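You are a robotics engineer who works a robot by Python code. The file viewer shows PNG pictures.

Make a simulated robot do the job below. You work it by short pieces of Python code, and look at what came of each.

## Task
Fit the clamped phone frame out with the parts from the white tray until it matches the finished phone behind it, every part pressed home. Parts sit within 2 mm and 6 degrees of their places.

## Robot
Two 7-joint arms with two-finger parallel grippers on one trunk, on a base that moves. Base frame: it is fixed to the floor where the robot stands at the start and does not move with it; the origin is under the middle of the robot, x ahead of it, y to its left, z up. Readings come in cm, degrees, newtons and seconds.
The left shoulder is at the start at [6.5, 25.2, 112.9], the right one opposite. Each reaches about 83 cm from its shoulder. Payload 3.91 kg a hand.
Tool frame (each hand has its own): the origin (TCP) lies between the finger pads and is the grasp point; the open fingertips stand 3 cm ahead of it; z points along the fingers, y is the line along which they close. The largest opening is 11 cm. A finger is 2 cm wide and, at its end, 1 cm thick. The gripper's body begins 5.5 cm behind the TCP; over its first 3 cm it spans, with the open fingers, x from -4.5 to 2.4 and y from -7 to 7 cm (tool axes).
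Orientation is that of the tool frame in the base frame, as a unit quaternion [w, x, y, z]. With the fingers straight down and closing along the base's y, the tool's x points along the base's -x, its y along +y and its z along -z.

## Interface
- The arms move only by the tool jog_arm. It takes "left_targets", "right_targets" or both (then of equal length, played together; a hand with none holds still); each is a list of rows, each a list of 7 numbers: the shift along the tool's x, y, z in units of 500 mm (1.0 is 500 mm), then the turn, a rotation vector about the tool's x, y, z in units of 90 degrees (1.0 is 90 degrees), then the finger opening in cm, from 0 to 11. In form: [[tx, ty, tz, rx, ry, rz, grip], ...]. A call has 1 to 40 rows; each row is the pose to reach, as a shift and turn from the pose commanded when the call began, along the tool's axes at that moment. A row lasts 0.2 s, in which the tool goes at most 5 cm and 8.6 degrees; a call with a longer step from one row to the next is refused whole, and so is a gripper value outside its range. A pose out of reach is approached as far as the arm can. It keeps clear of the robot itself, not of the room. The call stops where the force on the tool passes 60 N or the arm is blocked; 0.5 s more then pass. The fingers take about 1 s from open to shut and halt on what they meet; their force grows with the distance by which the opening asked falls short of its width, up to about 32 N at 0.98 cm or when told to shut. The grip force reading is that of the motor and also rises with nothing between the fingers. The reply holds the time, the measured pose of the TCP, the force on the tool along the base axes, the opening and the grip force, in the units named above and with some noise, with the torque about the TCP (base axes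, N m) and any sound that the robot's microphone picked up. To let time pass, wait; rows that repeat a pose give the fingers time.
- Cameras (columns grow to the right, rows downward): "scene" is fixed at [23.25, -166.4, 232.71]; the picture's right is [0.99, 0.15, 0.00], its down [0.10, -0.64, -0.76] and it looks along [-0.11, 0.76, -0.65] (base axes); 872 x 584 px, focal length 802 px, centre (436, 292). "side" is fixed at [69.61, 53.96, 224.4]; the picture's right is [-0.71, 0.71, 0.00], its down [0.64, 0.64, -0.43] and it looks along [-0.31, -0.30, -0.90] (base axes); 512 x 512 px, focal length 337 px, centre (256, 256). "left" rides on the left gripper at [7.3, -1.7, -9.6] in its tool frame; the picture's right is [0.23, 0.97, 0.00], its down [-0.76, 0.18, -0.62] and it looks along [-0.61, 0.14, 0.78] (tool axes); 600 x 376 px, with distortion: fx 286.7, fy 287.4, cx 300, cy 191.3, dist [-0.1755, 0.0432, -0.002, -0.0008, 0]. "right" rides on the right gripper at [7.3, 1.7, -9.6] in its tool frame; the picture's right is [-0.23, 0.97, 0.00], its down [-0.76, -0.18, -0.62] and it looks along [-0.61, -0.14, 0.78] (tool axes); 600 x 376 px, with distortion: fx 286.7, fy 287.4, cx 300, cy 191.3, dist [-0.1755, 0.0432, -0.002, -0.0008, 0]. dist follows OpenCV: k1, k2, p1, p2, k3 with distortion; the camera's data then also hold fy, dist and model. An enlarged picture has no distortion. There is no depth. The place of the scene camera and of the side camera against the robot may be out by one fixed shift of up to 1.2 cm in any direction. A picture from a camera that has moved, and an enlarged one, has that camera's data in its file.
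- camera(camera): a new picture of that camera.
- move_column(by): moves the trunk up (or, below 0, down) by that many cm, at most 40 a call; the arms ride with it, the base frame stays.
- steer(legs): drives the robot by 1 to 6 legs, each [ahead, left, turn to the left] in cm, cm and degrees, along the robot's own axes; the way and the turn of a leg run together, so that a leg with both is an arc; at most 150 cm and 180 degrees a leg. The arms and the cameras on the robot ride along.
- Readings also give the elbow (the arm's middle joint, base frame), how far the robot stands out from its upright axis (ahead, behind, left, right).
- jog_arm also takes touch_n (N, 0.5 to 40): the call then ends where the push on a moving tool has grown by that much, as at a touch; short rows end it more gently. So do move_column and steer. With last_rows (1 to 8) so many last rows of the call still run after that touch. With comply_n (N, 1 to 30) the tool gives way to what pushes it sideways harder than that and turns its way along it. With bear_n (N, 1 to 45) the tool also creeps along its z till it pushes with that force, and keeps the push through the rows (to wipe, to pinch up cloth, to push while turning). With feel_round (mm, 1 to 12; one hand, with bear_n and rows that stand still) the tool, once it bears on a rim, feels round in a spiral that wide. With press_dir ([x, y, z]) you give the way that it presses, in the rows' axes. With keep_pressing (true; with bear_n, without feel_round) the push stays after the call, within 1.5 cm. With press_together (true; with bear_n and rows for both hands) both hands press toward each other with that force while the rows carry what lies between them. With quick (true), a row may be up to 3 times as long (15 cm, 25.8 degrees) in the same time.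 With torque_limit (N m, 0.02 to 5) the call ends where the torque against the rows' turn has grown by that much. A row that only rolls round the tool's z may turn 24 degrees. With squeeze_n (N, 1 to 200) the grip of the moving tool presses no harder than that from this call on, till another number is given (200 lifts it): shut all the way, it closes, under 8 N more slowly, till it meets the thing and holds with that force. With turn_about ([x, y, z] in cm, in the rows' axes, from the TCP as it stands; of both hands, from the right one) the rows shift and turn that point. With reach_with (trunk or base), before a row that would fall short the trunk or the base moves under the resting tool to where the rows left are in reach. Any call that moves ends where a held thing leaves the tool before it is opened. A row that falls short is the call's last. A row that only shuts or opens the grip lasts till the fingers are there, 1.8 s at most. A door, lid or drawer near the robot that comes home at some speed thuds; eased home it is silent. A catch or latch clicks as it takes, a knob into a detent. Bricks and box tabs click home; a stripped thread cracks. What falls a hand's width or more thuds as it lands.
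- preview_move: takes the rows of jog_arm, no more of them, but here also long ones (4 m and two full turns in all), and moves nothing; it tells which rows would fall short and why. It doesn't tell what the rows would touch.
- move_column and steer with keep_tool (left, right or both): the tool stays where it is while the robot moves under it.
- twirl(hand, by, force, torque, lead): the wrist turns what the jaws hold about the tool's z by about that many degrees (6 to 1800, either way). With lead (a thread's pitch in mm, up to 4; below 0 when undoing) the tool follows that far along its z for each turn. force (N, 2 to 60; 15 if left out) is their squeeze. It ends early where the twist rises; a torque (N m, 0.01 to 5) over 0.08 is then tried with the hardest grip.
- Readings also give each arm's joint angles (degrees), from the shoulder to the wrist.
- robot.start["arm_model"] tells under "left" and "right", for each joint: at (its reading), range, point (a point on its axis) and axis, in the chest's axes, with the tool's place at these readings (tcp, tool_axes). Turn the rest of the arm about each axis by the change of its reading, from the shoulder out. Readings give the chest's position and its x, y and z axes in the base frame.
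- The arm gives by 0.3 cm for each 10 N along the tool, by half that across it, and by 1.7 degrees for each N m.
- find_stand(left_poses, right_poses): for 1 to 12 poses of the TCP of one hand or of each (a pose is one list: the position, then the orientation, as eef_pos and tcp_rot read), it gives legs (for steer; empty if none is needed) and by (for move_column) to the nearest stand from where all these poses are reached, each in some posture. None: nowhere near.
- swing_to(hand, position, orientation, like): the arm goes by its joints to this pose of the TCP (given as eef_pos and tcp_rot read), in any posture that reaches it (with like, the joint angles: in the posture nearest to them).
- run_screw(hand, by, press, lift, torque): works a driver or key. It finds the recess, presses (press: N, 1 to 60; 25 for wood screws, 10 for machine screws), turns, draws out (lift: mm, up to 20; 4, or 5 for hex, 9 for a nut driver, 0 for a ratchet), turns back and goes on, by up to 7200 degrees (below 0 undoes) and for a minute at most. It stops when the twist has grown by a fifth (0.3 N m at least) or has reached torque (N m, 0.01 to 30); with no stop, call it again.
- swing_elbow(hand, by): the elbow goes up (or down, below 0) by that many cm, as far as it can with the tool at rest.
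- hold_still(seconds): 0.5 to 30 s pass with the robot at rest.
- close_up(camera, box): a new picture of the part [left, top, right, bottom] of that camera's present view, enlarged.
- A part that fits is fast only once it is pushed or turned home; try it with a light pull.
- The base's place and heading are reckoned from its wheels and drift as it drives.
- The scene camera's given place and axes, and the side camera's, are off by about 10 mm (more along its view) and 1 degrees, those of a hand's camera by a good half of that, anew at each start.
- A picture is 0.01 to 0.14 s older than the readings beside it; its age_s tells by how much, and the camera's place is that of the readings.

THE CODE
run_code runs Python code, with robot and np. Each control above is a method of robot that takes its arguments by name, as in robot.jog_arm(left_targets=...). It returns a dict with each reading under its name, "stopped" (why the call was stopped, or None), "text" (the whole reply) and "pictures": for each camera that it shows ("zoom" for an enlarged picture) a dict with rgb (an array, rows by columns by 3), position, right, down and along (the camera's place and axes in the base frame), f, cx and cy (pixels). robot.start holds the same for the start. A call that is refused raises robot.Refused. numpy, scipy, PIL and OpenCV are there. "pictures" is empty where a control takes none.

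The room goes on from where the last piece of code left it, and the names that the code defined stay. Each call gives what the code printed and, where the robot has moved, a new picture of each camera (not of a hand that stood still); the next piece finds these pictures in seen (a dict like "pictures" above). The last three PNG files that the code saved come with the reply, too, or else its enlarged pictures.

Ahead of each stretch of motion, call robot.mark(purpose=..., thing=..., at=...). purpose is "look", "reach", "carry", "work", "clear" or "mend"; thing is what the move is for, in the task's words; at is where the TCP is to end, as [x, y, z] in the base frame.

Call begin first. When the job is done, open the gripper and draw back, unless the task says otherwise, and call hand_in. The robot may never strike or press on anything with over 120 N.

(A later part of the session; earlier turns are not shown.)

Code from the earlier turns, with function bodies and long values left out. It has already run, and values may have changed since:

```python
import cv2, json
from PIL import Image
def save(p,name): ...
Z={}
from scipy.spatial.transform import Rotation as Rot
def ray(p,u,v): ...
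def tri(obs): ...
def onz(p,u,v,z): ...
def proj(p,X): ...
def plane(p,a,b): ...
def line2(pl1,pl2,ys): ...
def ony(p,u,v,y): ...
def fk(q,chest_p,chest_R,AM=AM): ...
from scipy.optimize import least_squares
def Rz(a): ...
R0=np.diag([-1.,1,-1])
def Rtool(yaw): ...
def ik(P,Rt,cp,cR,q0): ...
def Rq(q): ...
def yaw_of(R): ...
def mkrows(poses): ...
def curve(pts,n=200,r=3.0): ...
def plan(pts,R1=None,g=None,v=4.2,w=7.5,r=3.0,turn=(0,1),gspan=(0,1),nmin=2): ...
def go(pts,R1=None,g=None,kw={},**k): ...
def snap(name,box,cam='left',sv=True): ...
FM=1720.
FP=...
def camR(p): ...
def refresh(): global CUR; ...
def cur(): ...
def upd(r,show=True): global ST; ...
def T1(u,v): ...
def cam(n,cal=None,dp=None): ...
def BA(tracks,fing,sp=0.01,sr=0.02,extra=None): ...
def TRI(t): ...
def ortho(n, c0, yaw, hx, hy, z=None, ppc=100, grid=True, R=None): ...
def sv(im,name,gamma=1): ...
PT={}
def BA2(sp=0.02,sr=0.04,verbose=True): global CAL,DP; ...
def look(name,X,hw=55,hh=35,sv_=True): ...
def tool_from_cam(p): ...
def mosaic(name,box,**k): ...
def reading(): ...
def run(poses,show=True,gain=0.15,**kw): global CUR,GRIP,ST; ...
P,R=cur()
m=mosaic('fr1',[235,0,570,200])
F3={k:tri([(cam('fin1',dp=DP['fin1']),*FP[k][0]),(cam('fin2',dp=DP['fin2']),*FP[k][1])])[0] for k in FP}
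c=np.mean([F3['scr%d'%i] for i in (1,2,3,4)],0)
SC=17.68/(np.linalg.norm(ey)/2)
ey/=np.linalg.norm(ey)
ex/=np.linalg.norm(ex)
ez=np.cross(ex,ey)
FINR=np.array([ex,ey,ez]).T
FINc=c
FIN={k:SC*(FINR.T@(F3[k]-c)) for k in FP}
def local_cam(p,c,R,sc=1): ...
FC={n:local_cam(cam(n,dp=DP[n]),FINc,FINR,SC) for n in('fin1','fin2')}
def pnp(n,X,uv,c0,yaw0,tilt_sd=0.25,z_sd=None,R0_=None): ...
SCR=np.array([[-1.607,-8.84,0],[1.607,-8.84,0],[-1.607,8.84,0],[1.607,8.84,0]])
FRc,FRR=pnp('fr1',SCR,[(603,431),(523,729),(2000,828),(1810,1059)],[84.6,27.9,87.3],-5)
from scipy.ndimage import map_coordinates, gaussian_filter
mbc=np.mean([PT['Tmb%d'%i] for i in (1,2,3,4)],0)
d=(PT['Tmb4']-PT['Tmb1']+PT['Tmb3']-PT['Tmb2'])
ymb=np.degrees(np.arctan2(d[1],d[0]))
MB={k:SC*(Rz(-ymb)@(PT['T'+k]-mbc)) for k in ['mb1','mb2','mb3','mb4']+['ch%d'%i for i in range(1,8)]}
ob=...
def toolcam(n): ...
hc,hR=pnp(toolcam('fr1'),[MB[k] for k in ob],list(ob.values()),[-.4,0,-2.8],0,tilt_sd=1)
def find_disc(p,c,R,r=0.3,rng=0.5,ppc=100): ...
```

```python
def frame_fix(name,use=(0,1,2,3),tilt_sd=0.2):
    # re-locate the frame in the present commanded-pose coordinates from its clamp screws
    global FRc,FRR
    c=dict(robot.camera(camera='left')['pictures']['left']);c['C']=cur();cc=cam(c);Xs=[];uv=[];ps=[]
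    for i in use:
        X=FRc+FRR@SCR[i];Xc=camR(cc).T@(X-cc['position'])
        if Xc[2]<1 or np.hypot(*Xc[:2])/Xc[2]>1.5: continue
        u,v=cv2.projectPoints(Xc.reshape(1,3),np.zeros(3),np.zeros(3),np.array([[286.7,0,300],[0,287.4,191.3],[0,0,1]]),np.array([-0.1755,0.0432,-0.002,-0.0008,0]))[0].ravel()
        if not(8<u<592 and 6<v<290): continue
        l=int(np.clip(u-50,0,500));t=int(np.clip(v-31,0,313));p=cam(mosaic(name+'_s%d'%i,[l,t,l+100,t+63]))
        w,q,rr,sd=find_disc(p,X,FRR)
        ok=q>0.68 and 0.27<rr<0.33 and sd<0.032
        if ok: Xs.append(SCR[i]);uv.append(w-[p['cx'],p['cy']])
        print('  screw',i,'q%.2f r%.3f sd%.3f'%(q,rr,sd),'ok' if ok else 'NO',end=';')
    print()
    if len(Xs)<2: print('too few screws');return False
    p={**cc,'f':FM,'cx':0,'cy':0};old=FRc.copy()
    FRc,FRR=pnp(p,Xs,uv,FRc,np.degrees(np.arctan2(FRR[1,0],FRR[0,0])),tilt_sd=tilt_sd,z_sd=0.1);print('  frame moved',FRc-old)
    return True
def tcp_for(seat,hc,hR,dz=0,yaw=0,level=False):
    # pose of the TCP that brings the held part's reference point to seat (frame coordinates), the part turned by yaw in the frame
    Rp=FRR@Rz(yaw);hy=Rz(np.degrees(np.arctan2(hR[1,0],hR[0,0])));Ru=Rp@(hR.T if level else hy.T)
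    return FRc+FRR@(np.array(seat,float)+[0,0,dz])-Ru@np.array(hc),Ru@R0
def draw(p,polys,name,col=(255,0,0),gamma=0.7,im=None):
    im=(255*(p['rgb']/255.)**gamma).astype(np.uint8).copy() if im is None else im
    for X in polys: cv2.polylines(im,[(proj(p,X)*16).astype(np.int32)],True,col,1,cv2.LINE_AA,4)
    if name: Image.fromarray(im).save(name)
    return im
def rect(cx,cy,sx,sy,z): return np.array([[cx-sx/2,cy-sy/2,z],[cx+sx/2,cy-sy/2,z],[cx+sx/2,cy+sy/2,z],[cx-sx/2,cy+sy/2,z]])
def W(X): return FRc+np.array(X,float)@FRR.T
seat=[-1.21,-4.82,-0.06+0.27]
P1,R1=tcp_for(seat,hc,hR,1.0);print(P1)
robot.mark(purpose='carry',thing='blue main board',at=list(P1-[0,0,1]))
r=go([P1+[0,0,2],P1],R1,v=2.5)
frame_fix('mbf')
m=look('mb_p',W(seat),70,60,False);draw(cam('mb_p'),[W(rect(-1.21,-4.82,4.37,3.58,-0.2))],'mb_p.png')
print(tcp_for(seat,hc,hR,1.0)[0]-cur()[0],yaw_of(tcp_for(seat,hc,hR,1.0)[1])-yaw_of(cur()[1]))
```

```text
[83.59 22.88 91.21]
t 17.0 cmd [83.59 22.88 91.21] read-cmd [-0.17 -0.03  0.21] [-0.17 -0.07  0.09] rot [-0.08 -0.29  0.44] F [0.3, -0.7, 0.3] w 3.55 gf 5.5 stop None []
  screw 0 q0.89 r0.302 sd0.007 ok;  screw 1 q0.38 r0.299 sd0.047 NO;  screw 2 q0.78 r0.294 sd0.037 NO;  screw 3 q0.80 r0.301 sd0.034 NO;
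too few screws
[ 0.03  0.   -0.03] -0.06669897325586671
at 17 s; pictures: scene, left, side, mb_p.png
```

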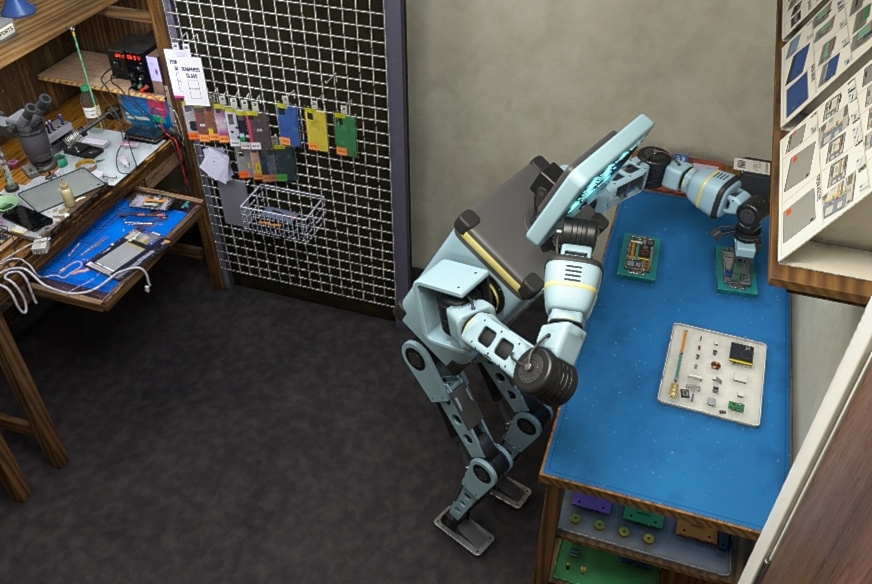

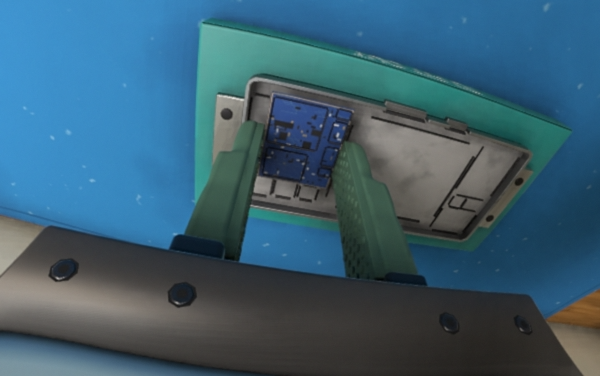

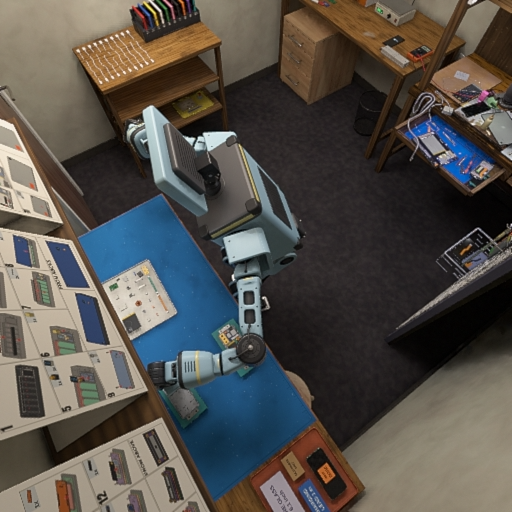

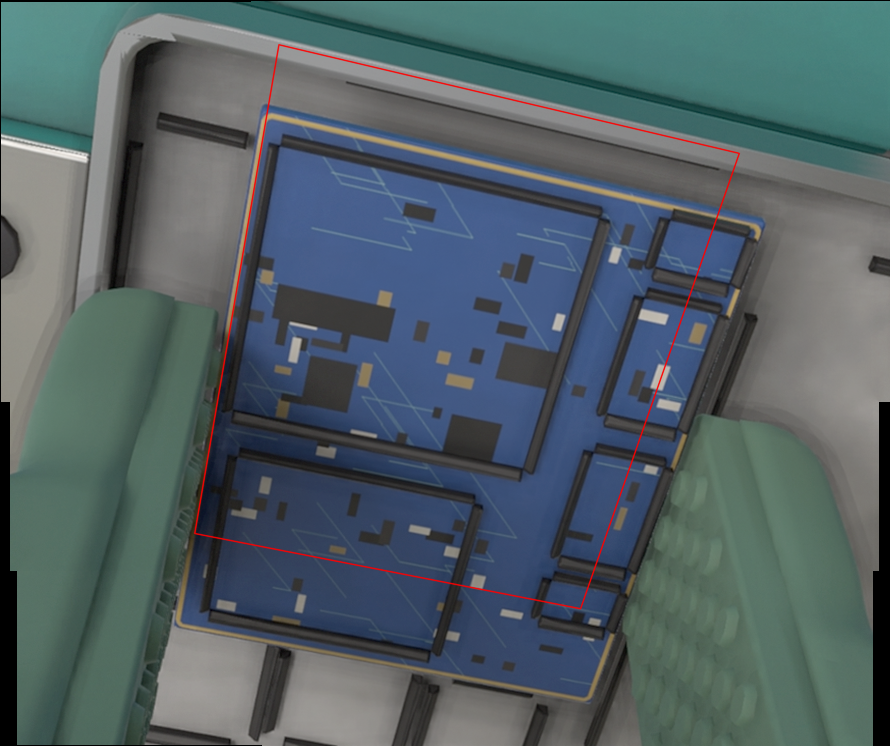

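```python
def pix(cc,X):
    Xc=camR(cc).T@(np.array(X,float)-cc['position'])
    if Xc[2]<1 or np.hypot(*Xc[:2])/Xc[2]>1.5: return -1,-1
    return cv2.projectPoints(Xc.reshape(1,3),np.zeros(3),np.zeros(3),np.array([[286.7,0,300],[0,287.4,191.3],[0,0,1]]),np.array([-0.1755,0.0432,-0.002,-0.0008,0]))[0].ravel()
def curcam():
    c=dict(robot.camera(camera='left')['pictures']['left']);c['C']=cur();return cam(c)
def frame_fix(name='ff',use=(0,1,2,3),tilt_sd=0.2,z_sd=0.15):
    global FRc,FRR
    cc=curcam();Xs=[];uv=[];msg=''
    for i in use:
        X=FRc+FRR@SCR[i];u,v=pix(cc,X)
        if not(8<u<592 and 6<v<290): continue
        l=int(np.clip(u-50,0,500));t=int(np.clip(v-31,0,313));p=cam(mosaic(name+'_s%d'%i,[l,t,l+100,t+63]))
        w,q,rr,sd=find_disc(p,X,FRR)
        ok=q>0.7 and 0.27<rr<0.335 and sd<0.05
        if ok: Xs.append(SCR[i]);uv.append(w-[p['cx'],p['cy']])
        msg+=' s%d q%.2f sd%.3f %s;'%(i,q,sd,'ok' if ok else 'NO')
    print(msg)
    if len(Xs)<2: print('too few screws');return False
    p={**cc,'f':FM,'cx':0,'cy':0};old=FRc.copy()
    FRc,FRR=pnp(p,Xs,uv,FRc,np.degrees(np.arctan2(FRR[1,0],FRR[0,0])),tilt_sd=tilt_sd,z_sd=z_sd);print('  frame moved',FRc-old)
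    return len(Xs)
frame_fix()
print(tcp_for(seat,hc,hR,1.0)[0]-cur()[0],yaw_of(tcp_for(seat,hc,hR,1.0)[1])-yaw_of(cur()[1]))
m=mosaic('fr2',[195,50,545,250]);p=cam('fr2')
sv(ortho(p,FRc,0,(-4.5,4.5),(-9.5,9.5),z=-0.12,R=FRR,ppc=120),'o2.png',0.6)
```

```text
s0 q0.89 sd0.007 ok; s1 q0.37 sd0.046 NO; s2 q0.78 sd0.037 ok; s3 q0.81 sd0.024 ok;
pnp [85.076, 27.815, 87.219, -5.73, -0.059, 0.192] res px [ 0.1 -0.1 -0.6 -1.   0.6  1.3]
  frame moved [ 0.23  0.21 -0.06]
[ 0.26  0.22 -0.07] -0.123985025451816
at 17 s; pictures: none, as the robot has not moved
```

View /workdir/runs/start0/o2.png

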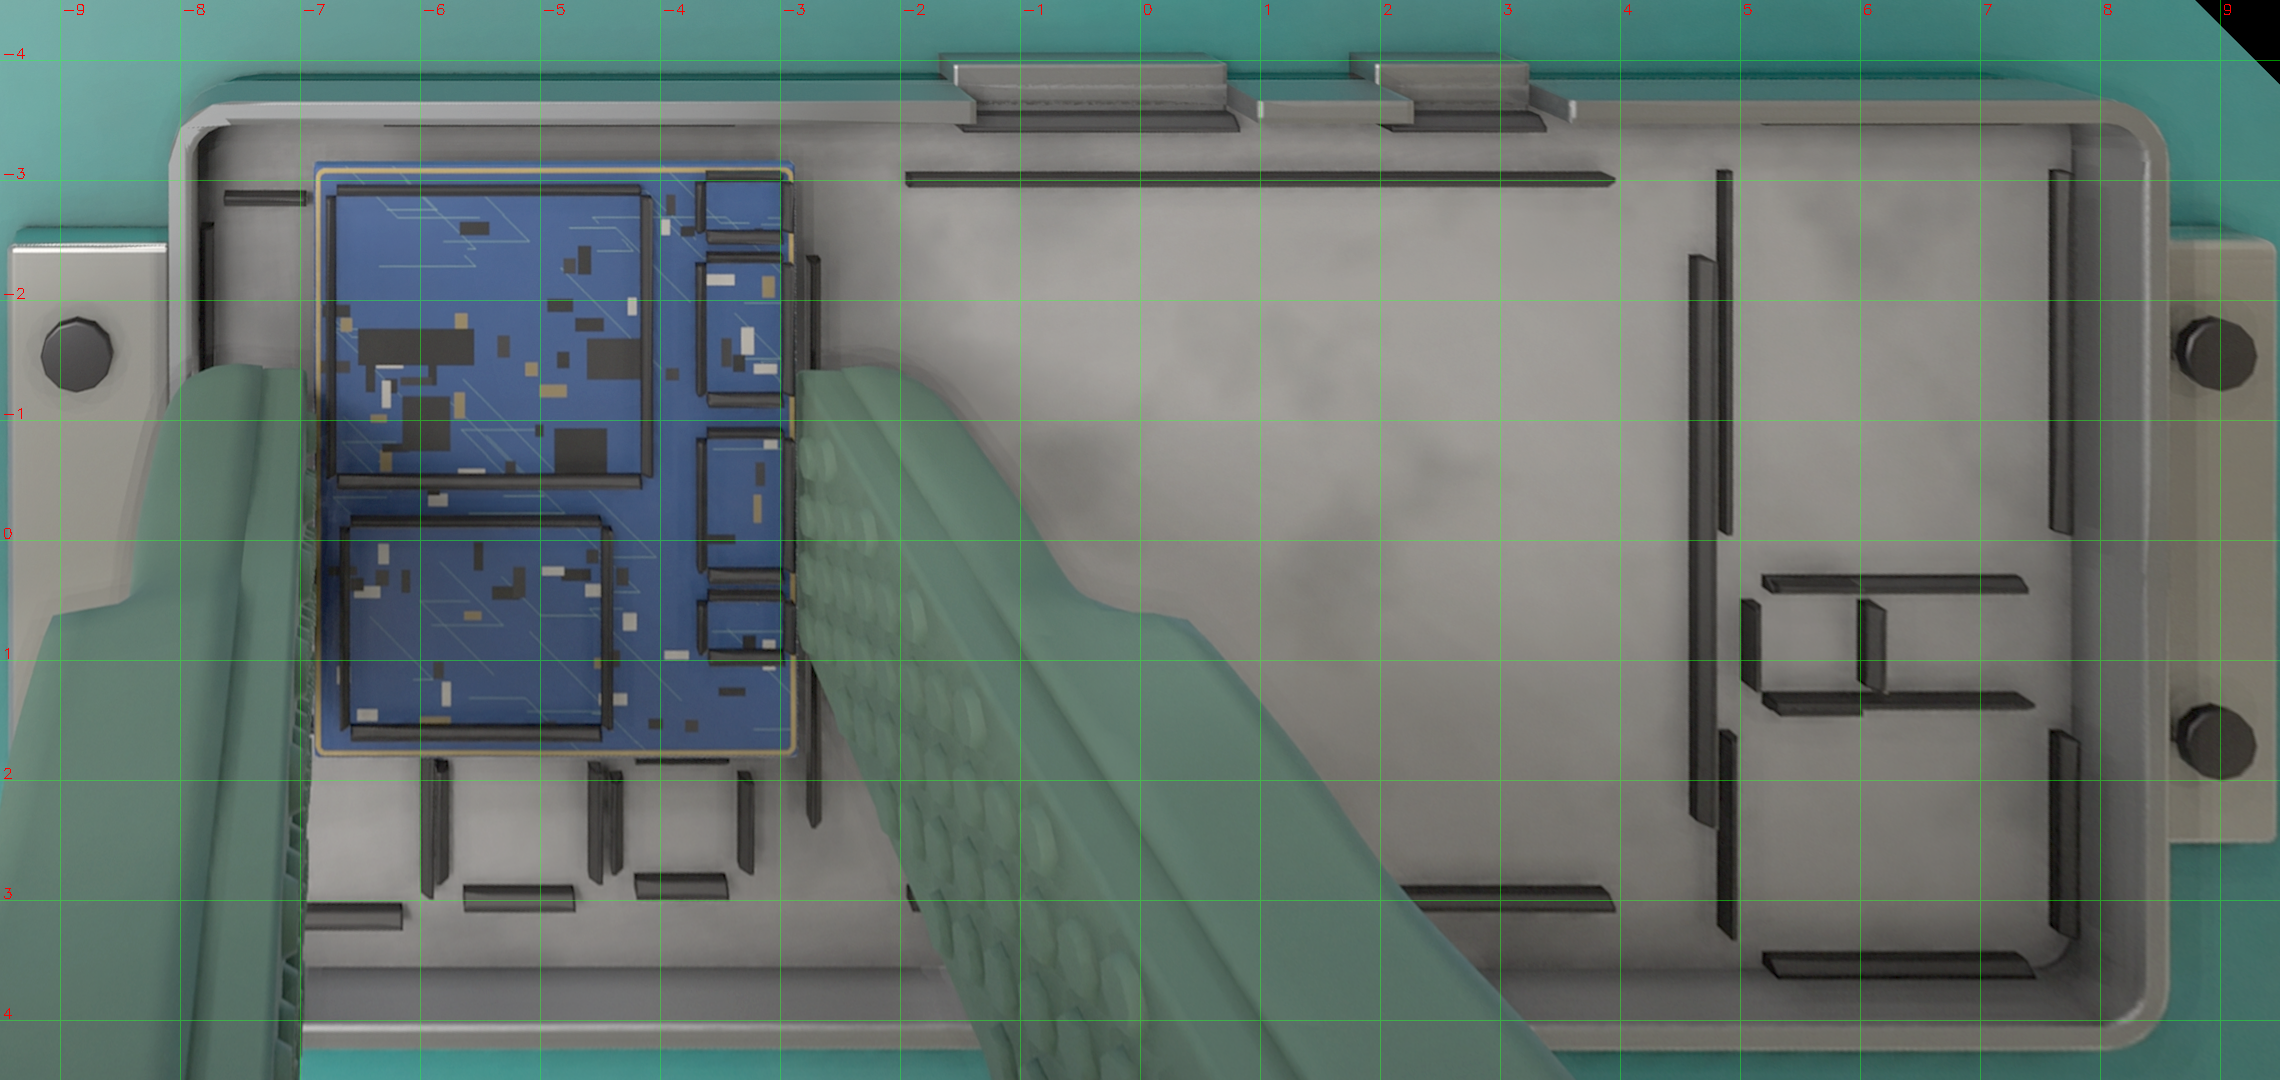

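```python
P1,R1=tcp_for(seat,hc,hR,0.35);P,R=cur()
r=go([[P1[0],P1[1],P[2]-0.2],P1],R1,v=0.35,r=0.3,kw=dict(gain=0))
frame_fix()
def err(seat,hc,hR,yaw=0):
    P,R=cur();X=FRR.T@(P+R@R0@np.array(hc)-FRc);Rr=FRR.T@R@R0@hR
    print('part-seat (frame axes)',X-seat,'yaw %.2f'%(np.degrees(np.arctan2(Rr[1,0],Rr[0,0]))-yaw),'tip Z %.2f'%((FRR.T@(P+3*R[:,2]-FRc))[2]));return X-seat
err(seat,hc,hR)
m=look('mb_p',W(seat),70,60,False);draw(cam('mb_p'),[W(rect(-1.21,-4.82,4.37,3.58,0.55))],'mb_p.png')
```

```text
t 18.0 cmd [83.83 23.1  90.52] read-cmd [-0.18 -0.11 -0.  ] [-0.21 -0.06  0.08] rot [-0.05  0.06 -0.08] F [0.7, 0.0, -0.2] w 3.55 gf 5.6 stop None []
 s0 q0.87 sd0.007 ok; s1 q0.37 sd0.049 NO; s2 q0.75 sd0.043 ok; s3 q0.78 sd0.030 ok;
pnp [85.077, 27.859, 87.347, -5.305, 0.0, 0.126] res px [ 0.1 -0.  -0.2 -0.9  0.   1. ]
  frame moved [0.   0.04 0.13]
part-seat (frame axes) [-0.03 -0.03  0.23] yaw -0.43 tip Z 0.17
at 18 s; pictures: scene, left, side, mb_p.png
```

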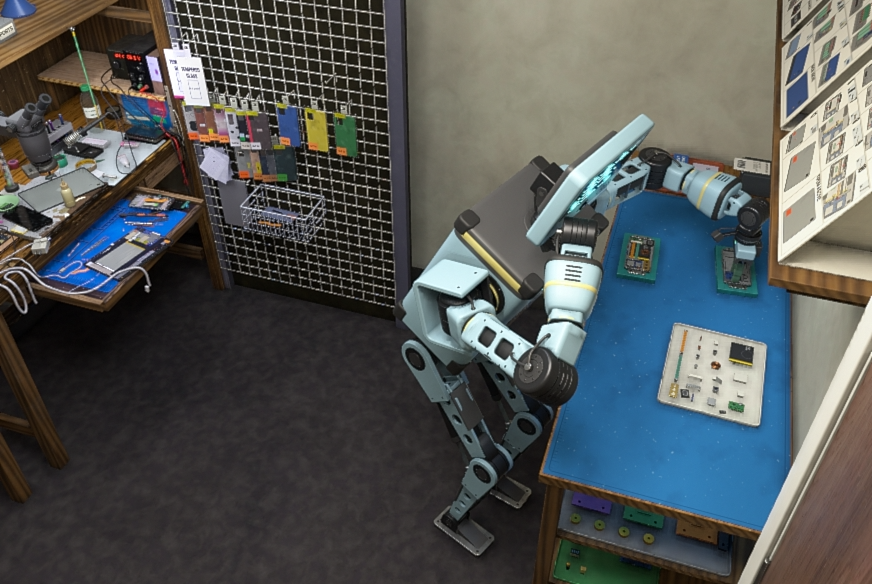

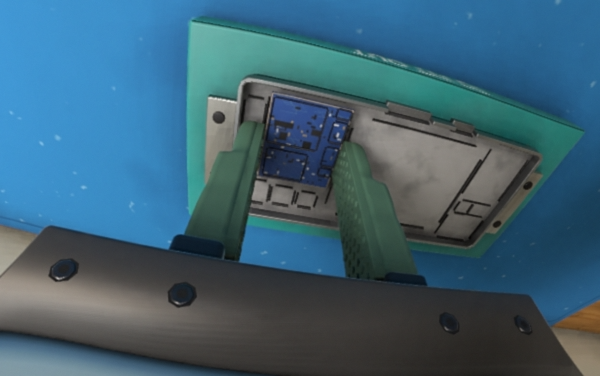

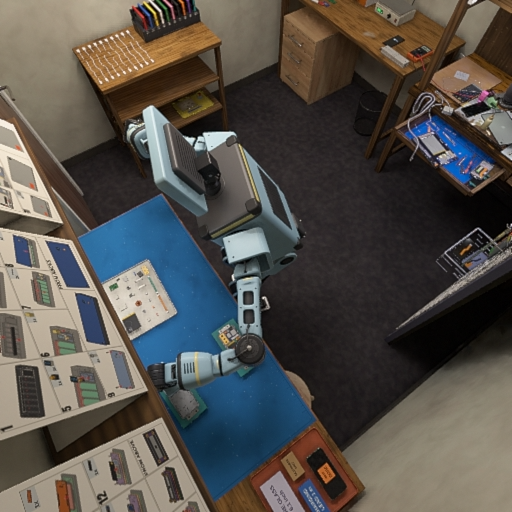

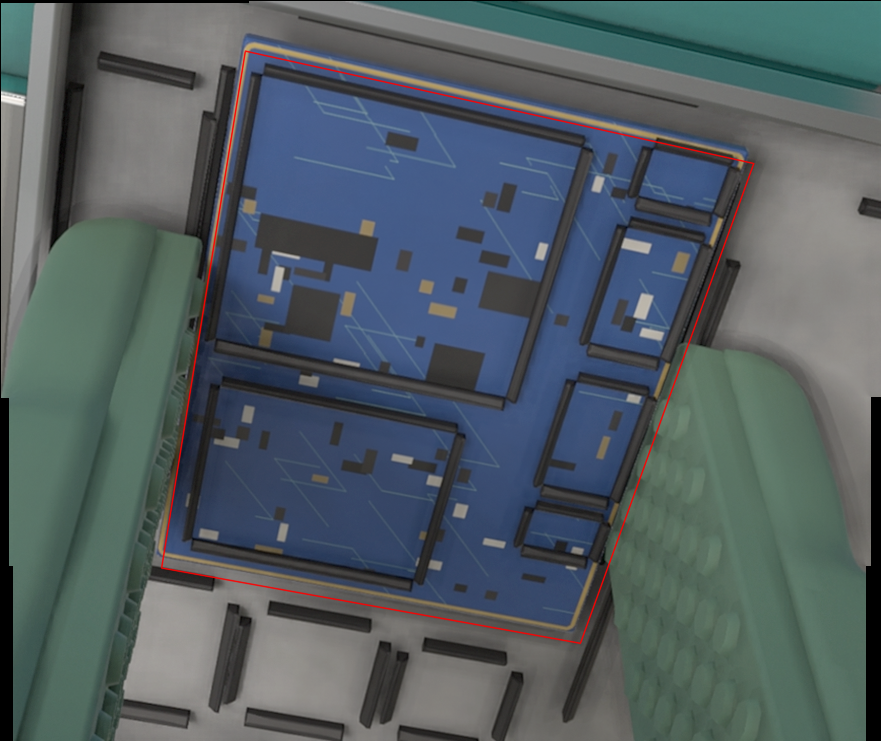

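```python
P,R=cur();P1,R1=tcp_for(seat,hc,hR,0)
poses=[(np.array([P1[0],P1[1],P[2]-0.08*i]),R,0) for i in range(1,8)]
r=run(poses,touch_n=3);print(r['text'].split('\n')[-3:])
frame_fix();err(seat,hc,hR)
```

```text
t 19.5 cmd [83.86 23.13 89.96] read-cmd [-0.06  0.12  0.36] [-0.24  0.01  0.43] rot [ 0.05  0.06 -0.02] F [0.1, -0.5, 0.0] w 3.55 gf 5.1 stop stopped in row 5 (left hand): the force on the tool changed by as much as was asked; the commanded pose now lies on the row's line, as far along as the tool got ["stopped in row 5 (left hand): the force on the tool changed by as much as was asked; the commanded pose now lies on the row's line, as far along as the tool got"]
['chest position: [21.33, -7.28, 113.21]', 'chest axes: [[0.7655, -0.4417, -0.4679], [0.4998, 0.8662, 0.0], [0.4053, -0.2339, 0.8838]]', "stopped in row 5 (left hand): the force on the tool changed by as much as was asked; the commanded pose now lies on the row's line, as far along as the tool got"]
 s0 q0.88 sd0.007 ok; s1 q0.51 sd0.037 NO; s2 q0.77 sd0.040 ok; s3 q0.79 sd0.042 ok;
pnp [84.961, 27.838, 87.307, -5.375, -0.011, 0.015] res px [ 0.   0.   0.  -0.1 -0.   0.2]
  frame moved [-0.12 -0.02 -0.04]
part-seat (frame axes) [0.04 0.14 0.07] yaw -0.37 tip Z 0.01
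at 19 s; pictures: scene, side, 215_zoom.png, 216_zoom.png, 217_zoom.png
```

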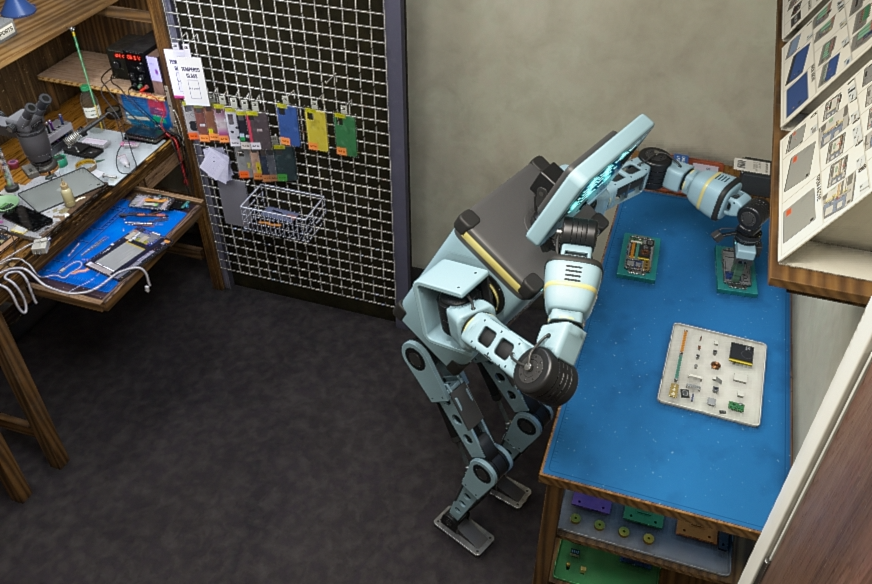

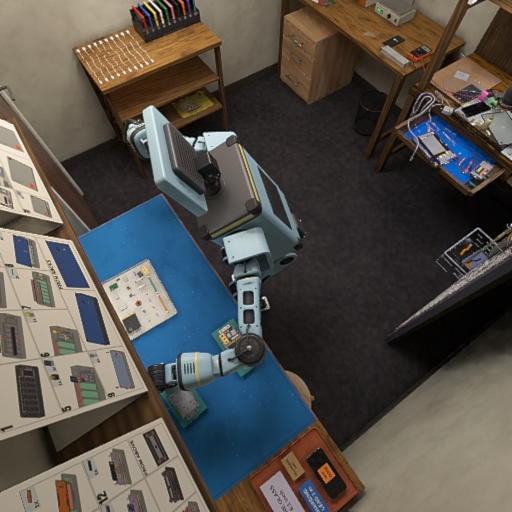

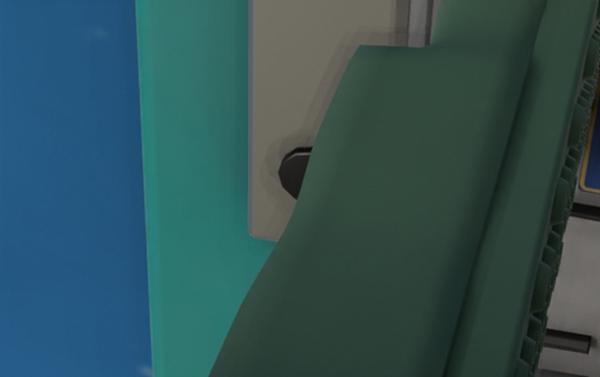

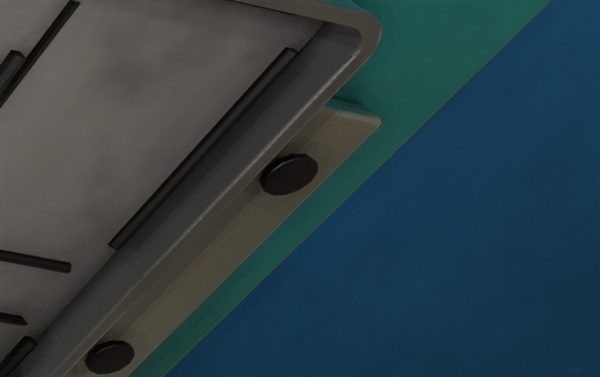

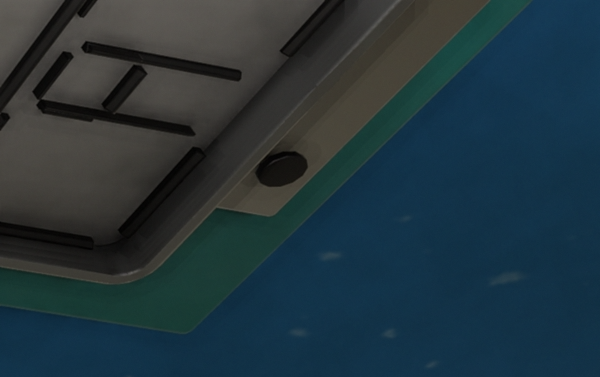

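```python
m=look('mb_p',W(seat),70,60,False);p=cam('mb_p')
sv(ortho(p,FRc,0,(-4.2,3.5),(-8.5,-1.5),z=-0.05,R=FRR,ppc=130),'o2.png',0.6)
print(FRR.T@(p['position']-FRc))
```

```text
[-7.49 -6.18 11.89]
at 19 s; pictures: o2.png
```

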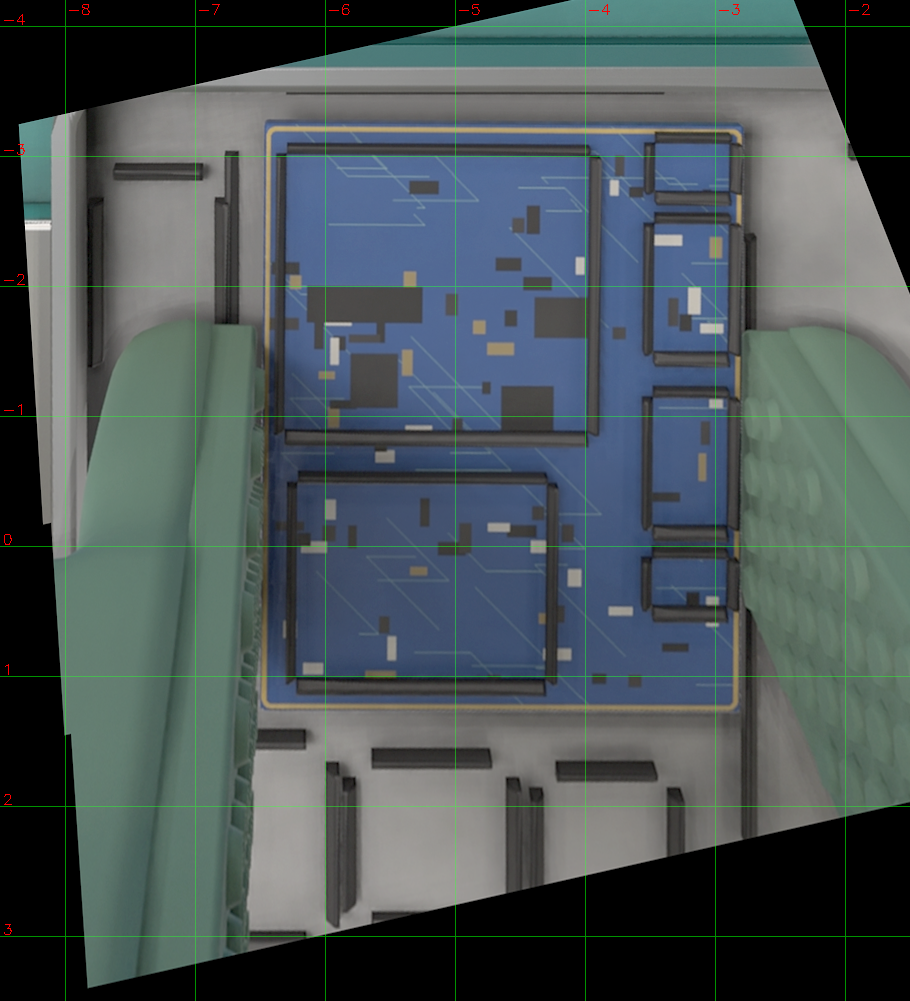

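```python
def tiny(): Image.fromarray(np.zeros((8,8,3),np.uint8)).save('n.png')
P,R=cur();e=err(seat,hc,hR)
r=run([(P-FRR@np.array([e[0],e[1],-0.02]),R,0)],gain=0)
frame_fix();e=err(seat,hc,hR);tiny()
```

```text
part-seat (frame axes) [0.04 0.14 0.07] yaw -0.37 tip Z 0.01
t 19.8 cmd [83.74 23.11 90.34] read-cmd [-0.03  0.01 -0.01] [-0.03  0.03  0.11] rot [-0.1  0.  -0.1] F [1.0, -0.7, 0.6] w 3.55 gf 5.4 stop None []
 s0 q0.88 sd0.007 ok; s1 q0.35 sd0.046 NO; s2 q0.77 sd0.037 ok; s3 q0.79 sd0.028 ok;
pnp [84.983, 27.834, 87.311, -5.312, -0.024, 0.075] res px [-0.  -0.1 -0.5 -0.1  0.5  0.2]
  frame moved [ 0.02 -0.    0.  ]
part-seat (frame axes) [-0.03  0.    0.09] yaw -0.43 tip Z 0.02
at 20 s; pictures: scene, side, n.png
```

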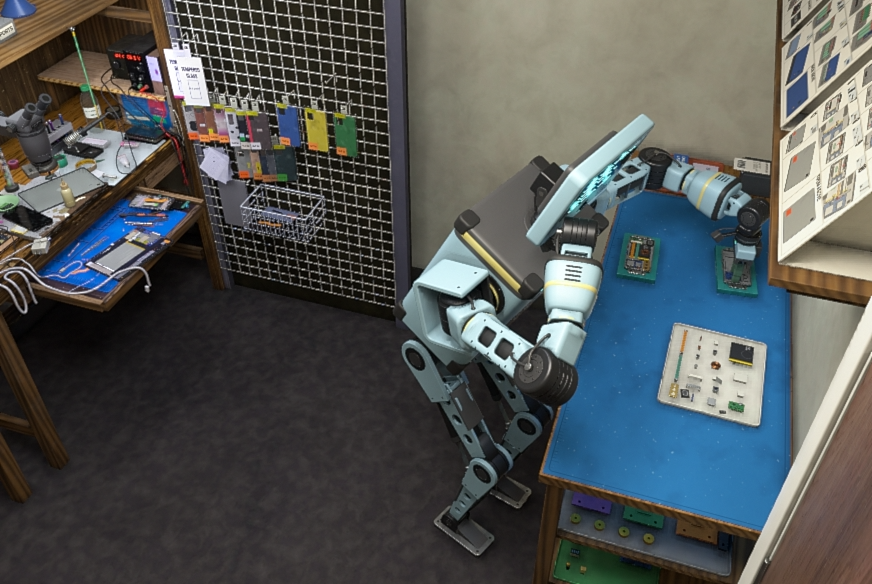

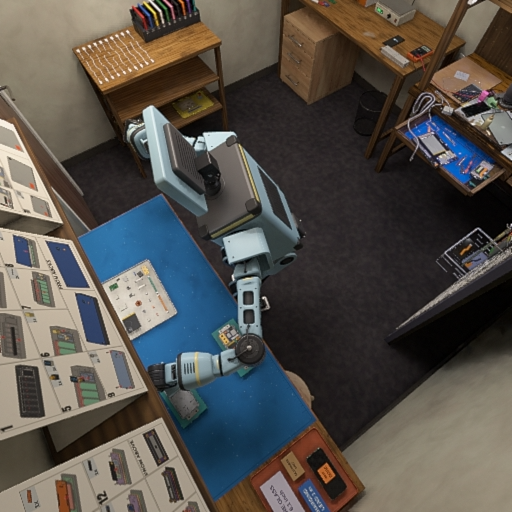

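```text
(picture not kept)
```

```python
P,R=cur()
robot.mark(purpose='work',thing='blue main board',at=list(W([-1.21,-4.82,3.1])))
P2=W([-1.21,-4.82,3.75])
r=run([(P,R,3.92),(P,R,3.92),(P+[0,0,0.35],R,3.92),((P+P2)/2+[0,0,0.35],R,3.92),(P2,R,3.92),(P2,R,0)],gain=0)
frame_fix()
m=look('mb_p',W([-1.21,-4.82,0]),70,55,False);p=cam('mb_p')
sv(ortho(p,FRc,0,(-4.2,2),(-8,-1.5),z=-0.07,R=FRR,ppc=120),'o2.png',0.6)
```

```text
t 23.7 cmd [83.34 23.15 91.06] read-cmd [-0.22 -0.08  0.13] [-0.09  0.07  0.2 ] rot [-0.1   0.06 -0.  ] F [0.6, -0.2, 0.3] w 0.0 gf 12.6 stop None []
 s0 q0.89 sd0.007 ok; s1 q0.87 sd0.019 ok; s2 q0.76 sd0.030 ok; s3 q0.80 sd0.040 ok;
pnp [85.051, 27.91, 87.239, -5.318, 0.076, -0.056] res px [ 0.3 -0.  -0.3  0.2  0.5  0.1 -0.6 -0.3]
  frame moved [ 0.07  0.08 -0.07]
at 24 s; pictures: scene, left, side, o2.png
```

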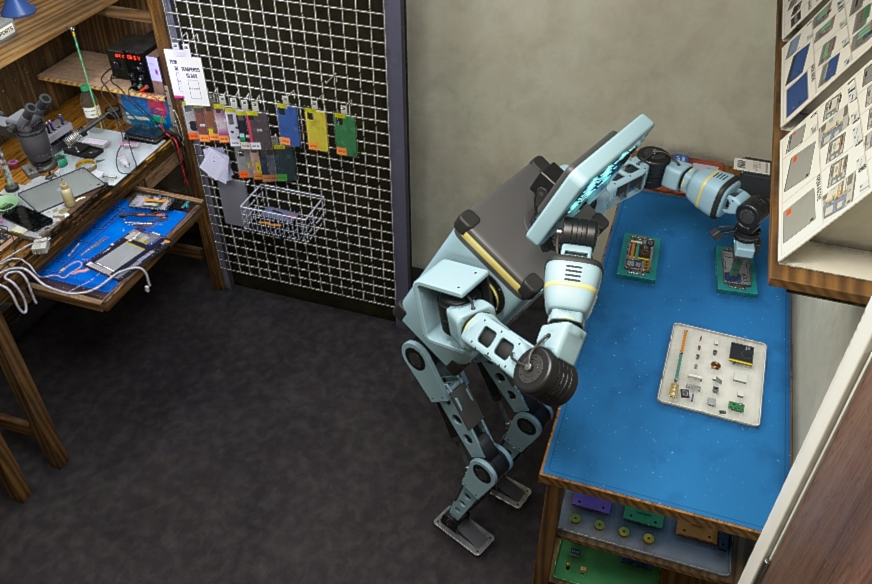

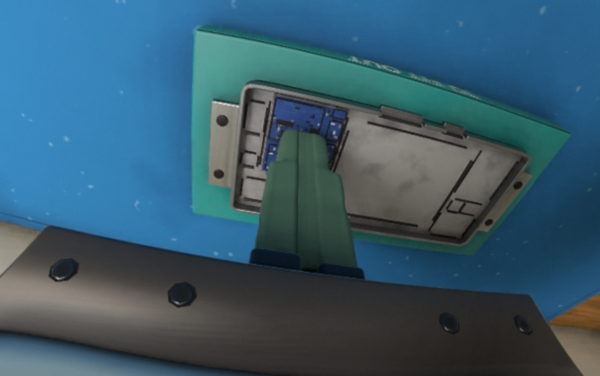

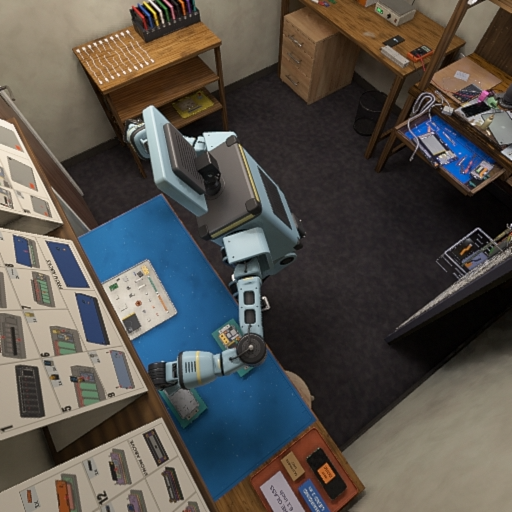

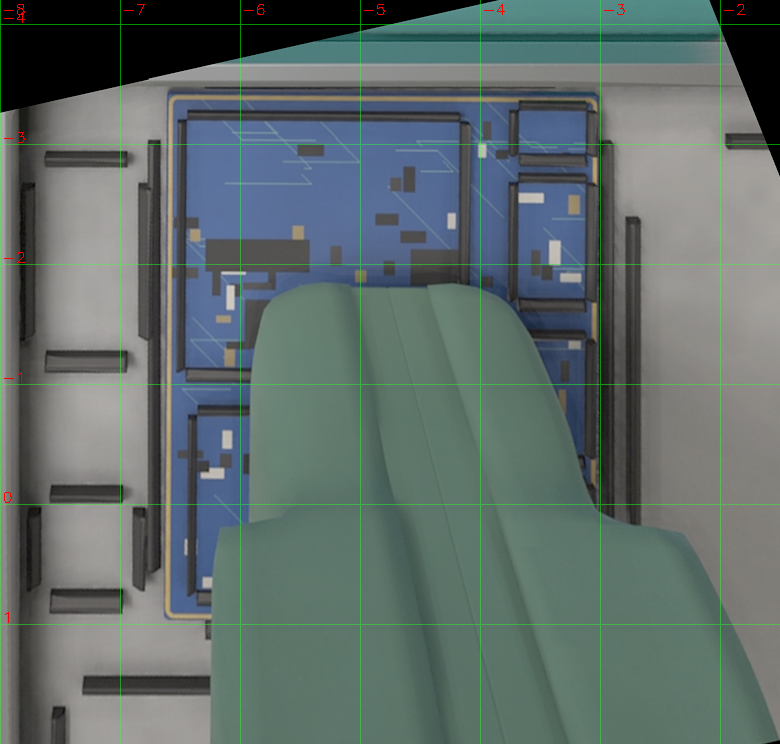

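```python
P,R=cur();P2=W([-1.21,-4.82,3.0])
zs=[0.5,0.25,0.1,0,-0.1,-0.2,-0.3,-0.4,-0.5,-0.6]
r=run([(P2+[0,0,z],R,0) for z in zs],touch_n=10);print(r['text'].split('\n')[-3:])
frame_fix();err([-1.21,-4.82,0],[0,0,-3],np.eye(3));tiny()
```

```text
t 26.2 cmd [83.4  23.22 89.63] read-cmd [ 0.04 -0.15  0.81] [-0.08 -0.05  0.82] rot [-0.35 -0.23  0.01] F [-1.7, -1.8, 2.9] w 0.0 gf 12.4 stop stopped in row 10 (left hand): the force on the tool changed by as much as was asked; the commanded pose now lies on the row's line, as far along as the tool got ['heard: snap', "stopped in row 10 (left hand): the force on the tool changed by as much as was asked; the commanded pose now lies on the row's line, as far along as the tool got"]
['chest axes: [[0.7655, -0.4416, -0.4679], [0.4998, 0.8661, 0.0004], [0.4051, -0.2342, 0.8838]]', 'heard: snap', "stopped in row 10 (left hand): the force on the tool changed by as much as was asked; the commanded pose now lies on the row's line, as far along as the tool got"]
 s0 q0.86 sd0.007 ok; s1 q0.85 sd0.019 ok; s2 q0.76 sd0.031 ok; s3 q0.79 sd0.028 ok;
pnp [84.986, 27.694, 87.339, -5.219, 0.013, 0.056] res px [ 0.1 -0.  -0.1  0.  -0.3 -0.1  0.3  0.2]
  frame moved [-0.07 -0.22  0.1 ]
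part-seat (frame axes) [0.09 0.05 0.1 ] yaw -0.73 tip Z 0.10
at 26 s; pictures: scene, left, side, n.png
```

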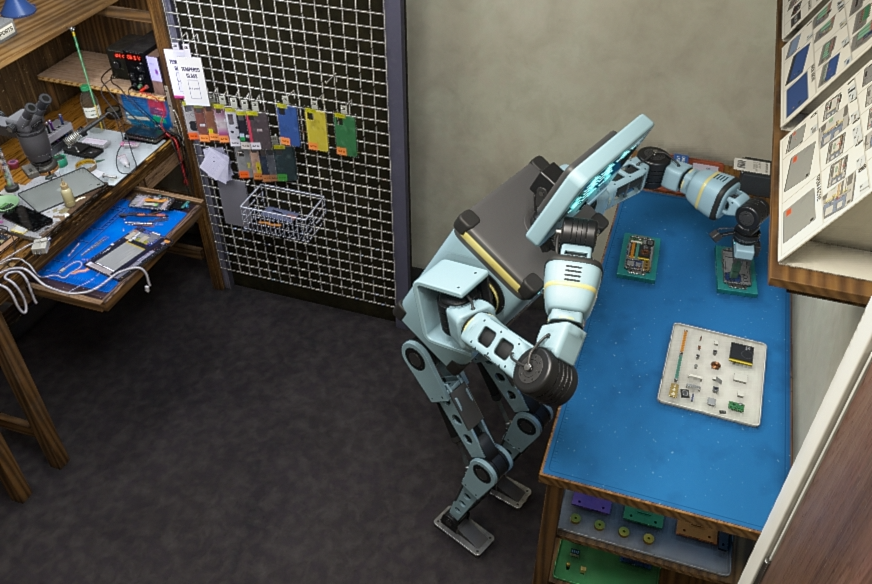

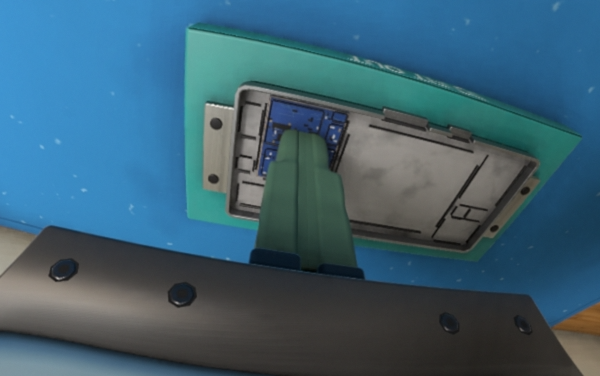

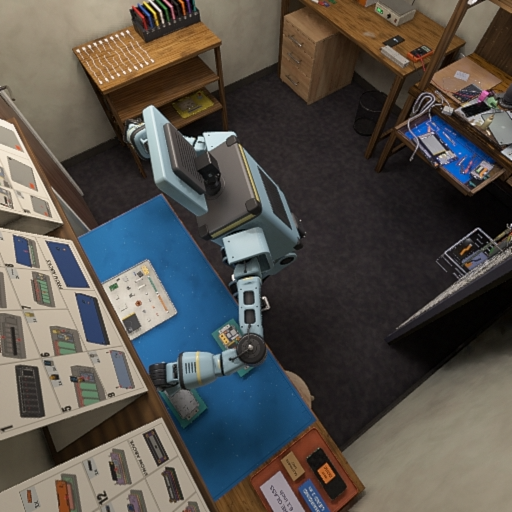

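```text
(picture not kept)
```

```python
OFF=np.array([0.9,-0.25,0.6])
sb0=tri([(Z['c'],547,450),(Z['sc'],115,199)])[0]+OFF;print(sb0)
P,R=cur();hv=np.array([sb0[0]-0.8,sb0[1],93.5])
robot.mark(purpose='clear',thing='blue main board',at=list(P+[0,0,3]))
robot.mark(purpose='reach',thing='green board',at=list(hv))
r=go([P+[0,0,4],hv+[0,5,1],hv],Rtool(-13),3.4,gspan=(0.1,1),v=4.5)
m=mosaic('tr4',[200,0,440,170]);save(m,'tr4.png');print(m['rgb'].shape)
```

```text
[ 77.52 -26.32  86.34]
t 29.6 cmd [ 76.72 -26.32  93.5 ] read-cmd [ 0.02  0.22 -0.31] [ 0.02  0.2  -0.34] rot [ 0.46  0.19 -0.1 ] F [0.1, 0.3, -0.3] w 3.4 gf 0.0 stop None []
(1168, 1705, 3)
at 30 s; pictures: scene, left, side, tr4.png
```

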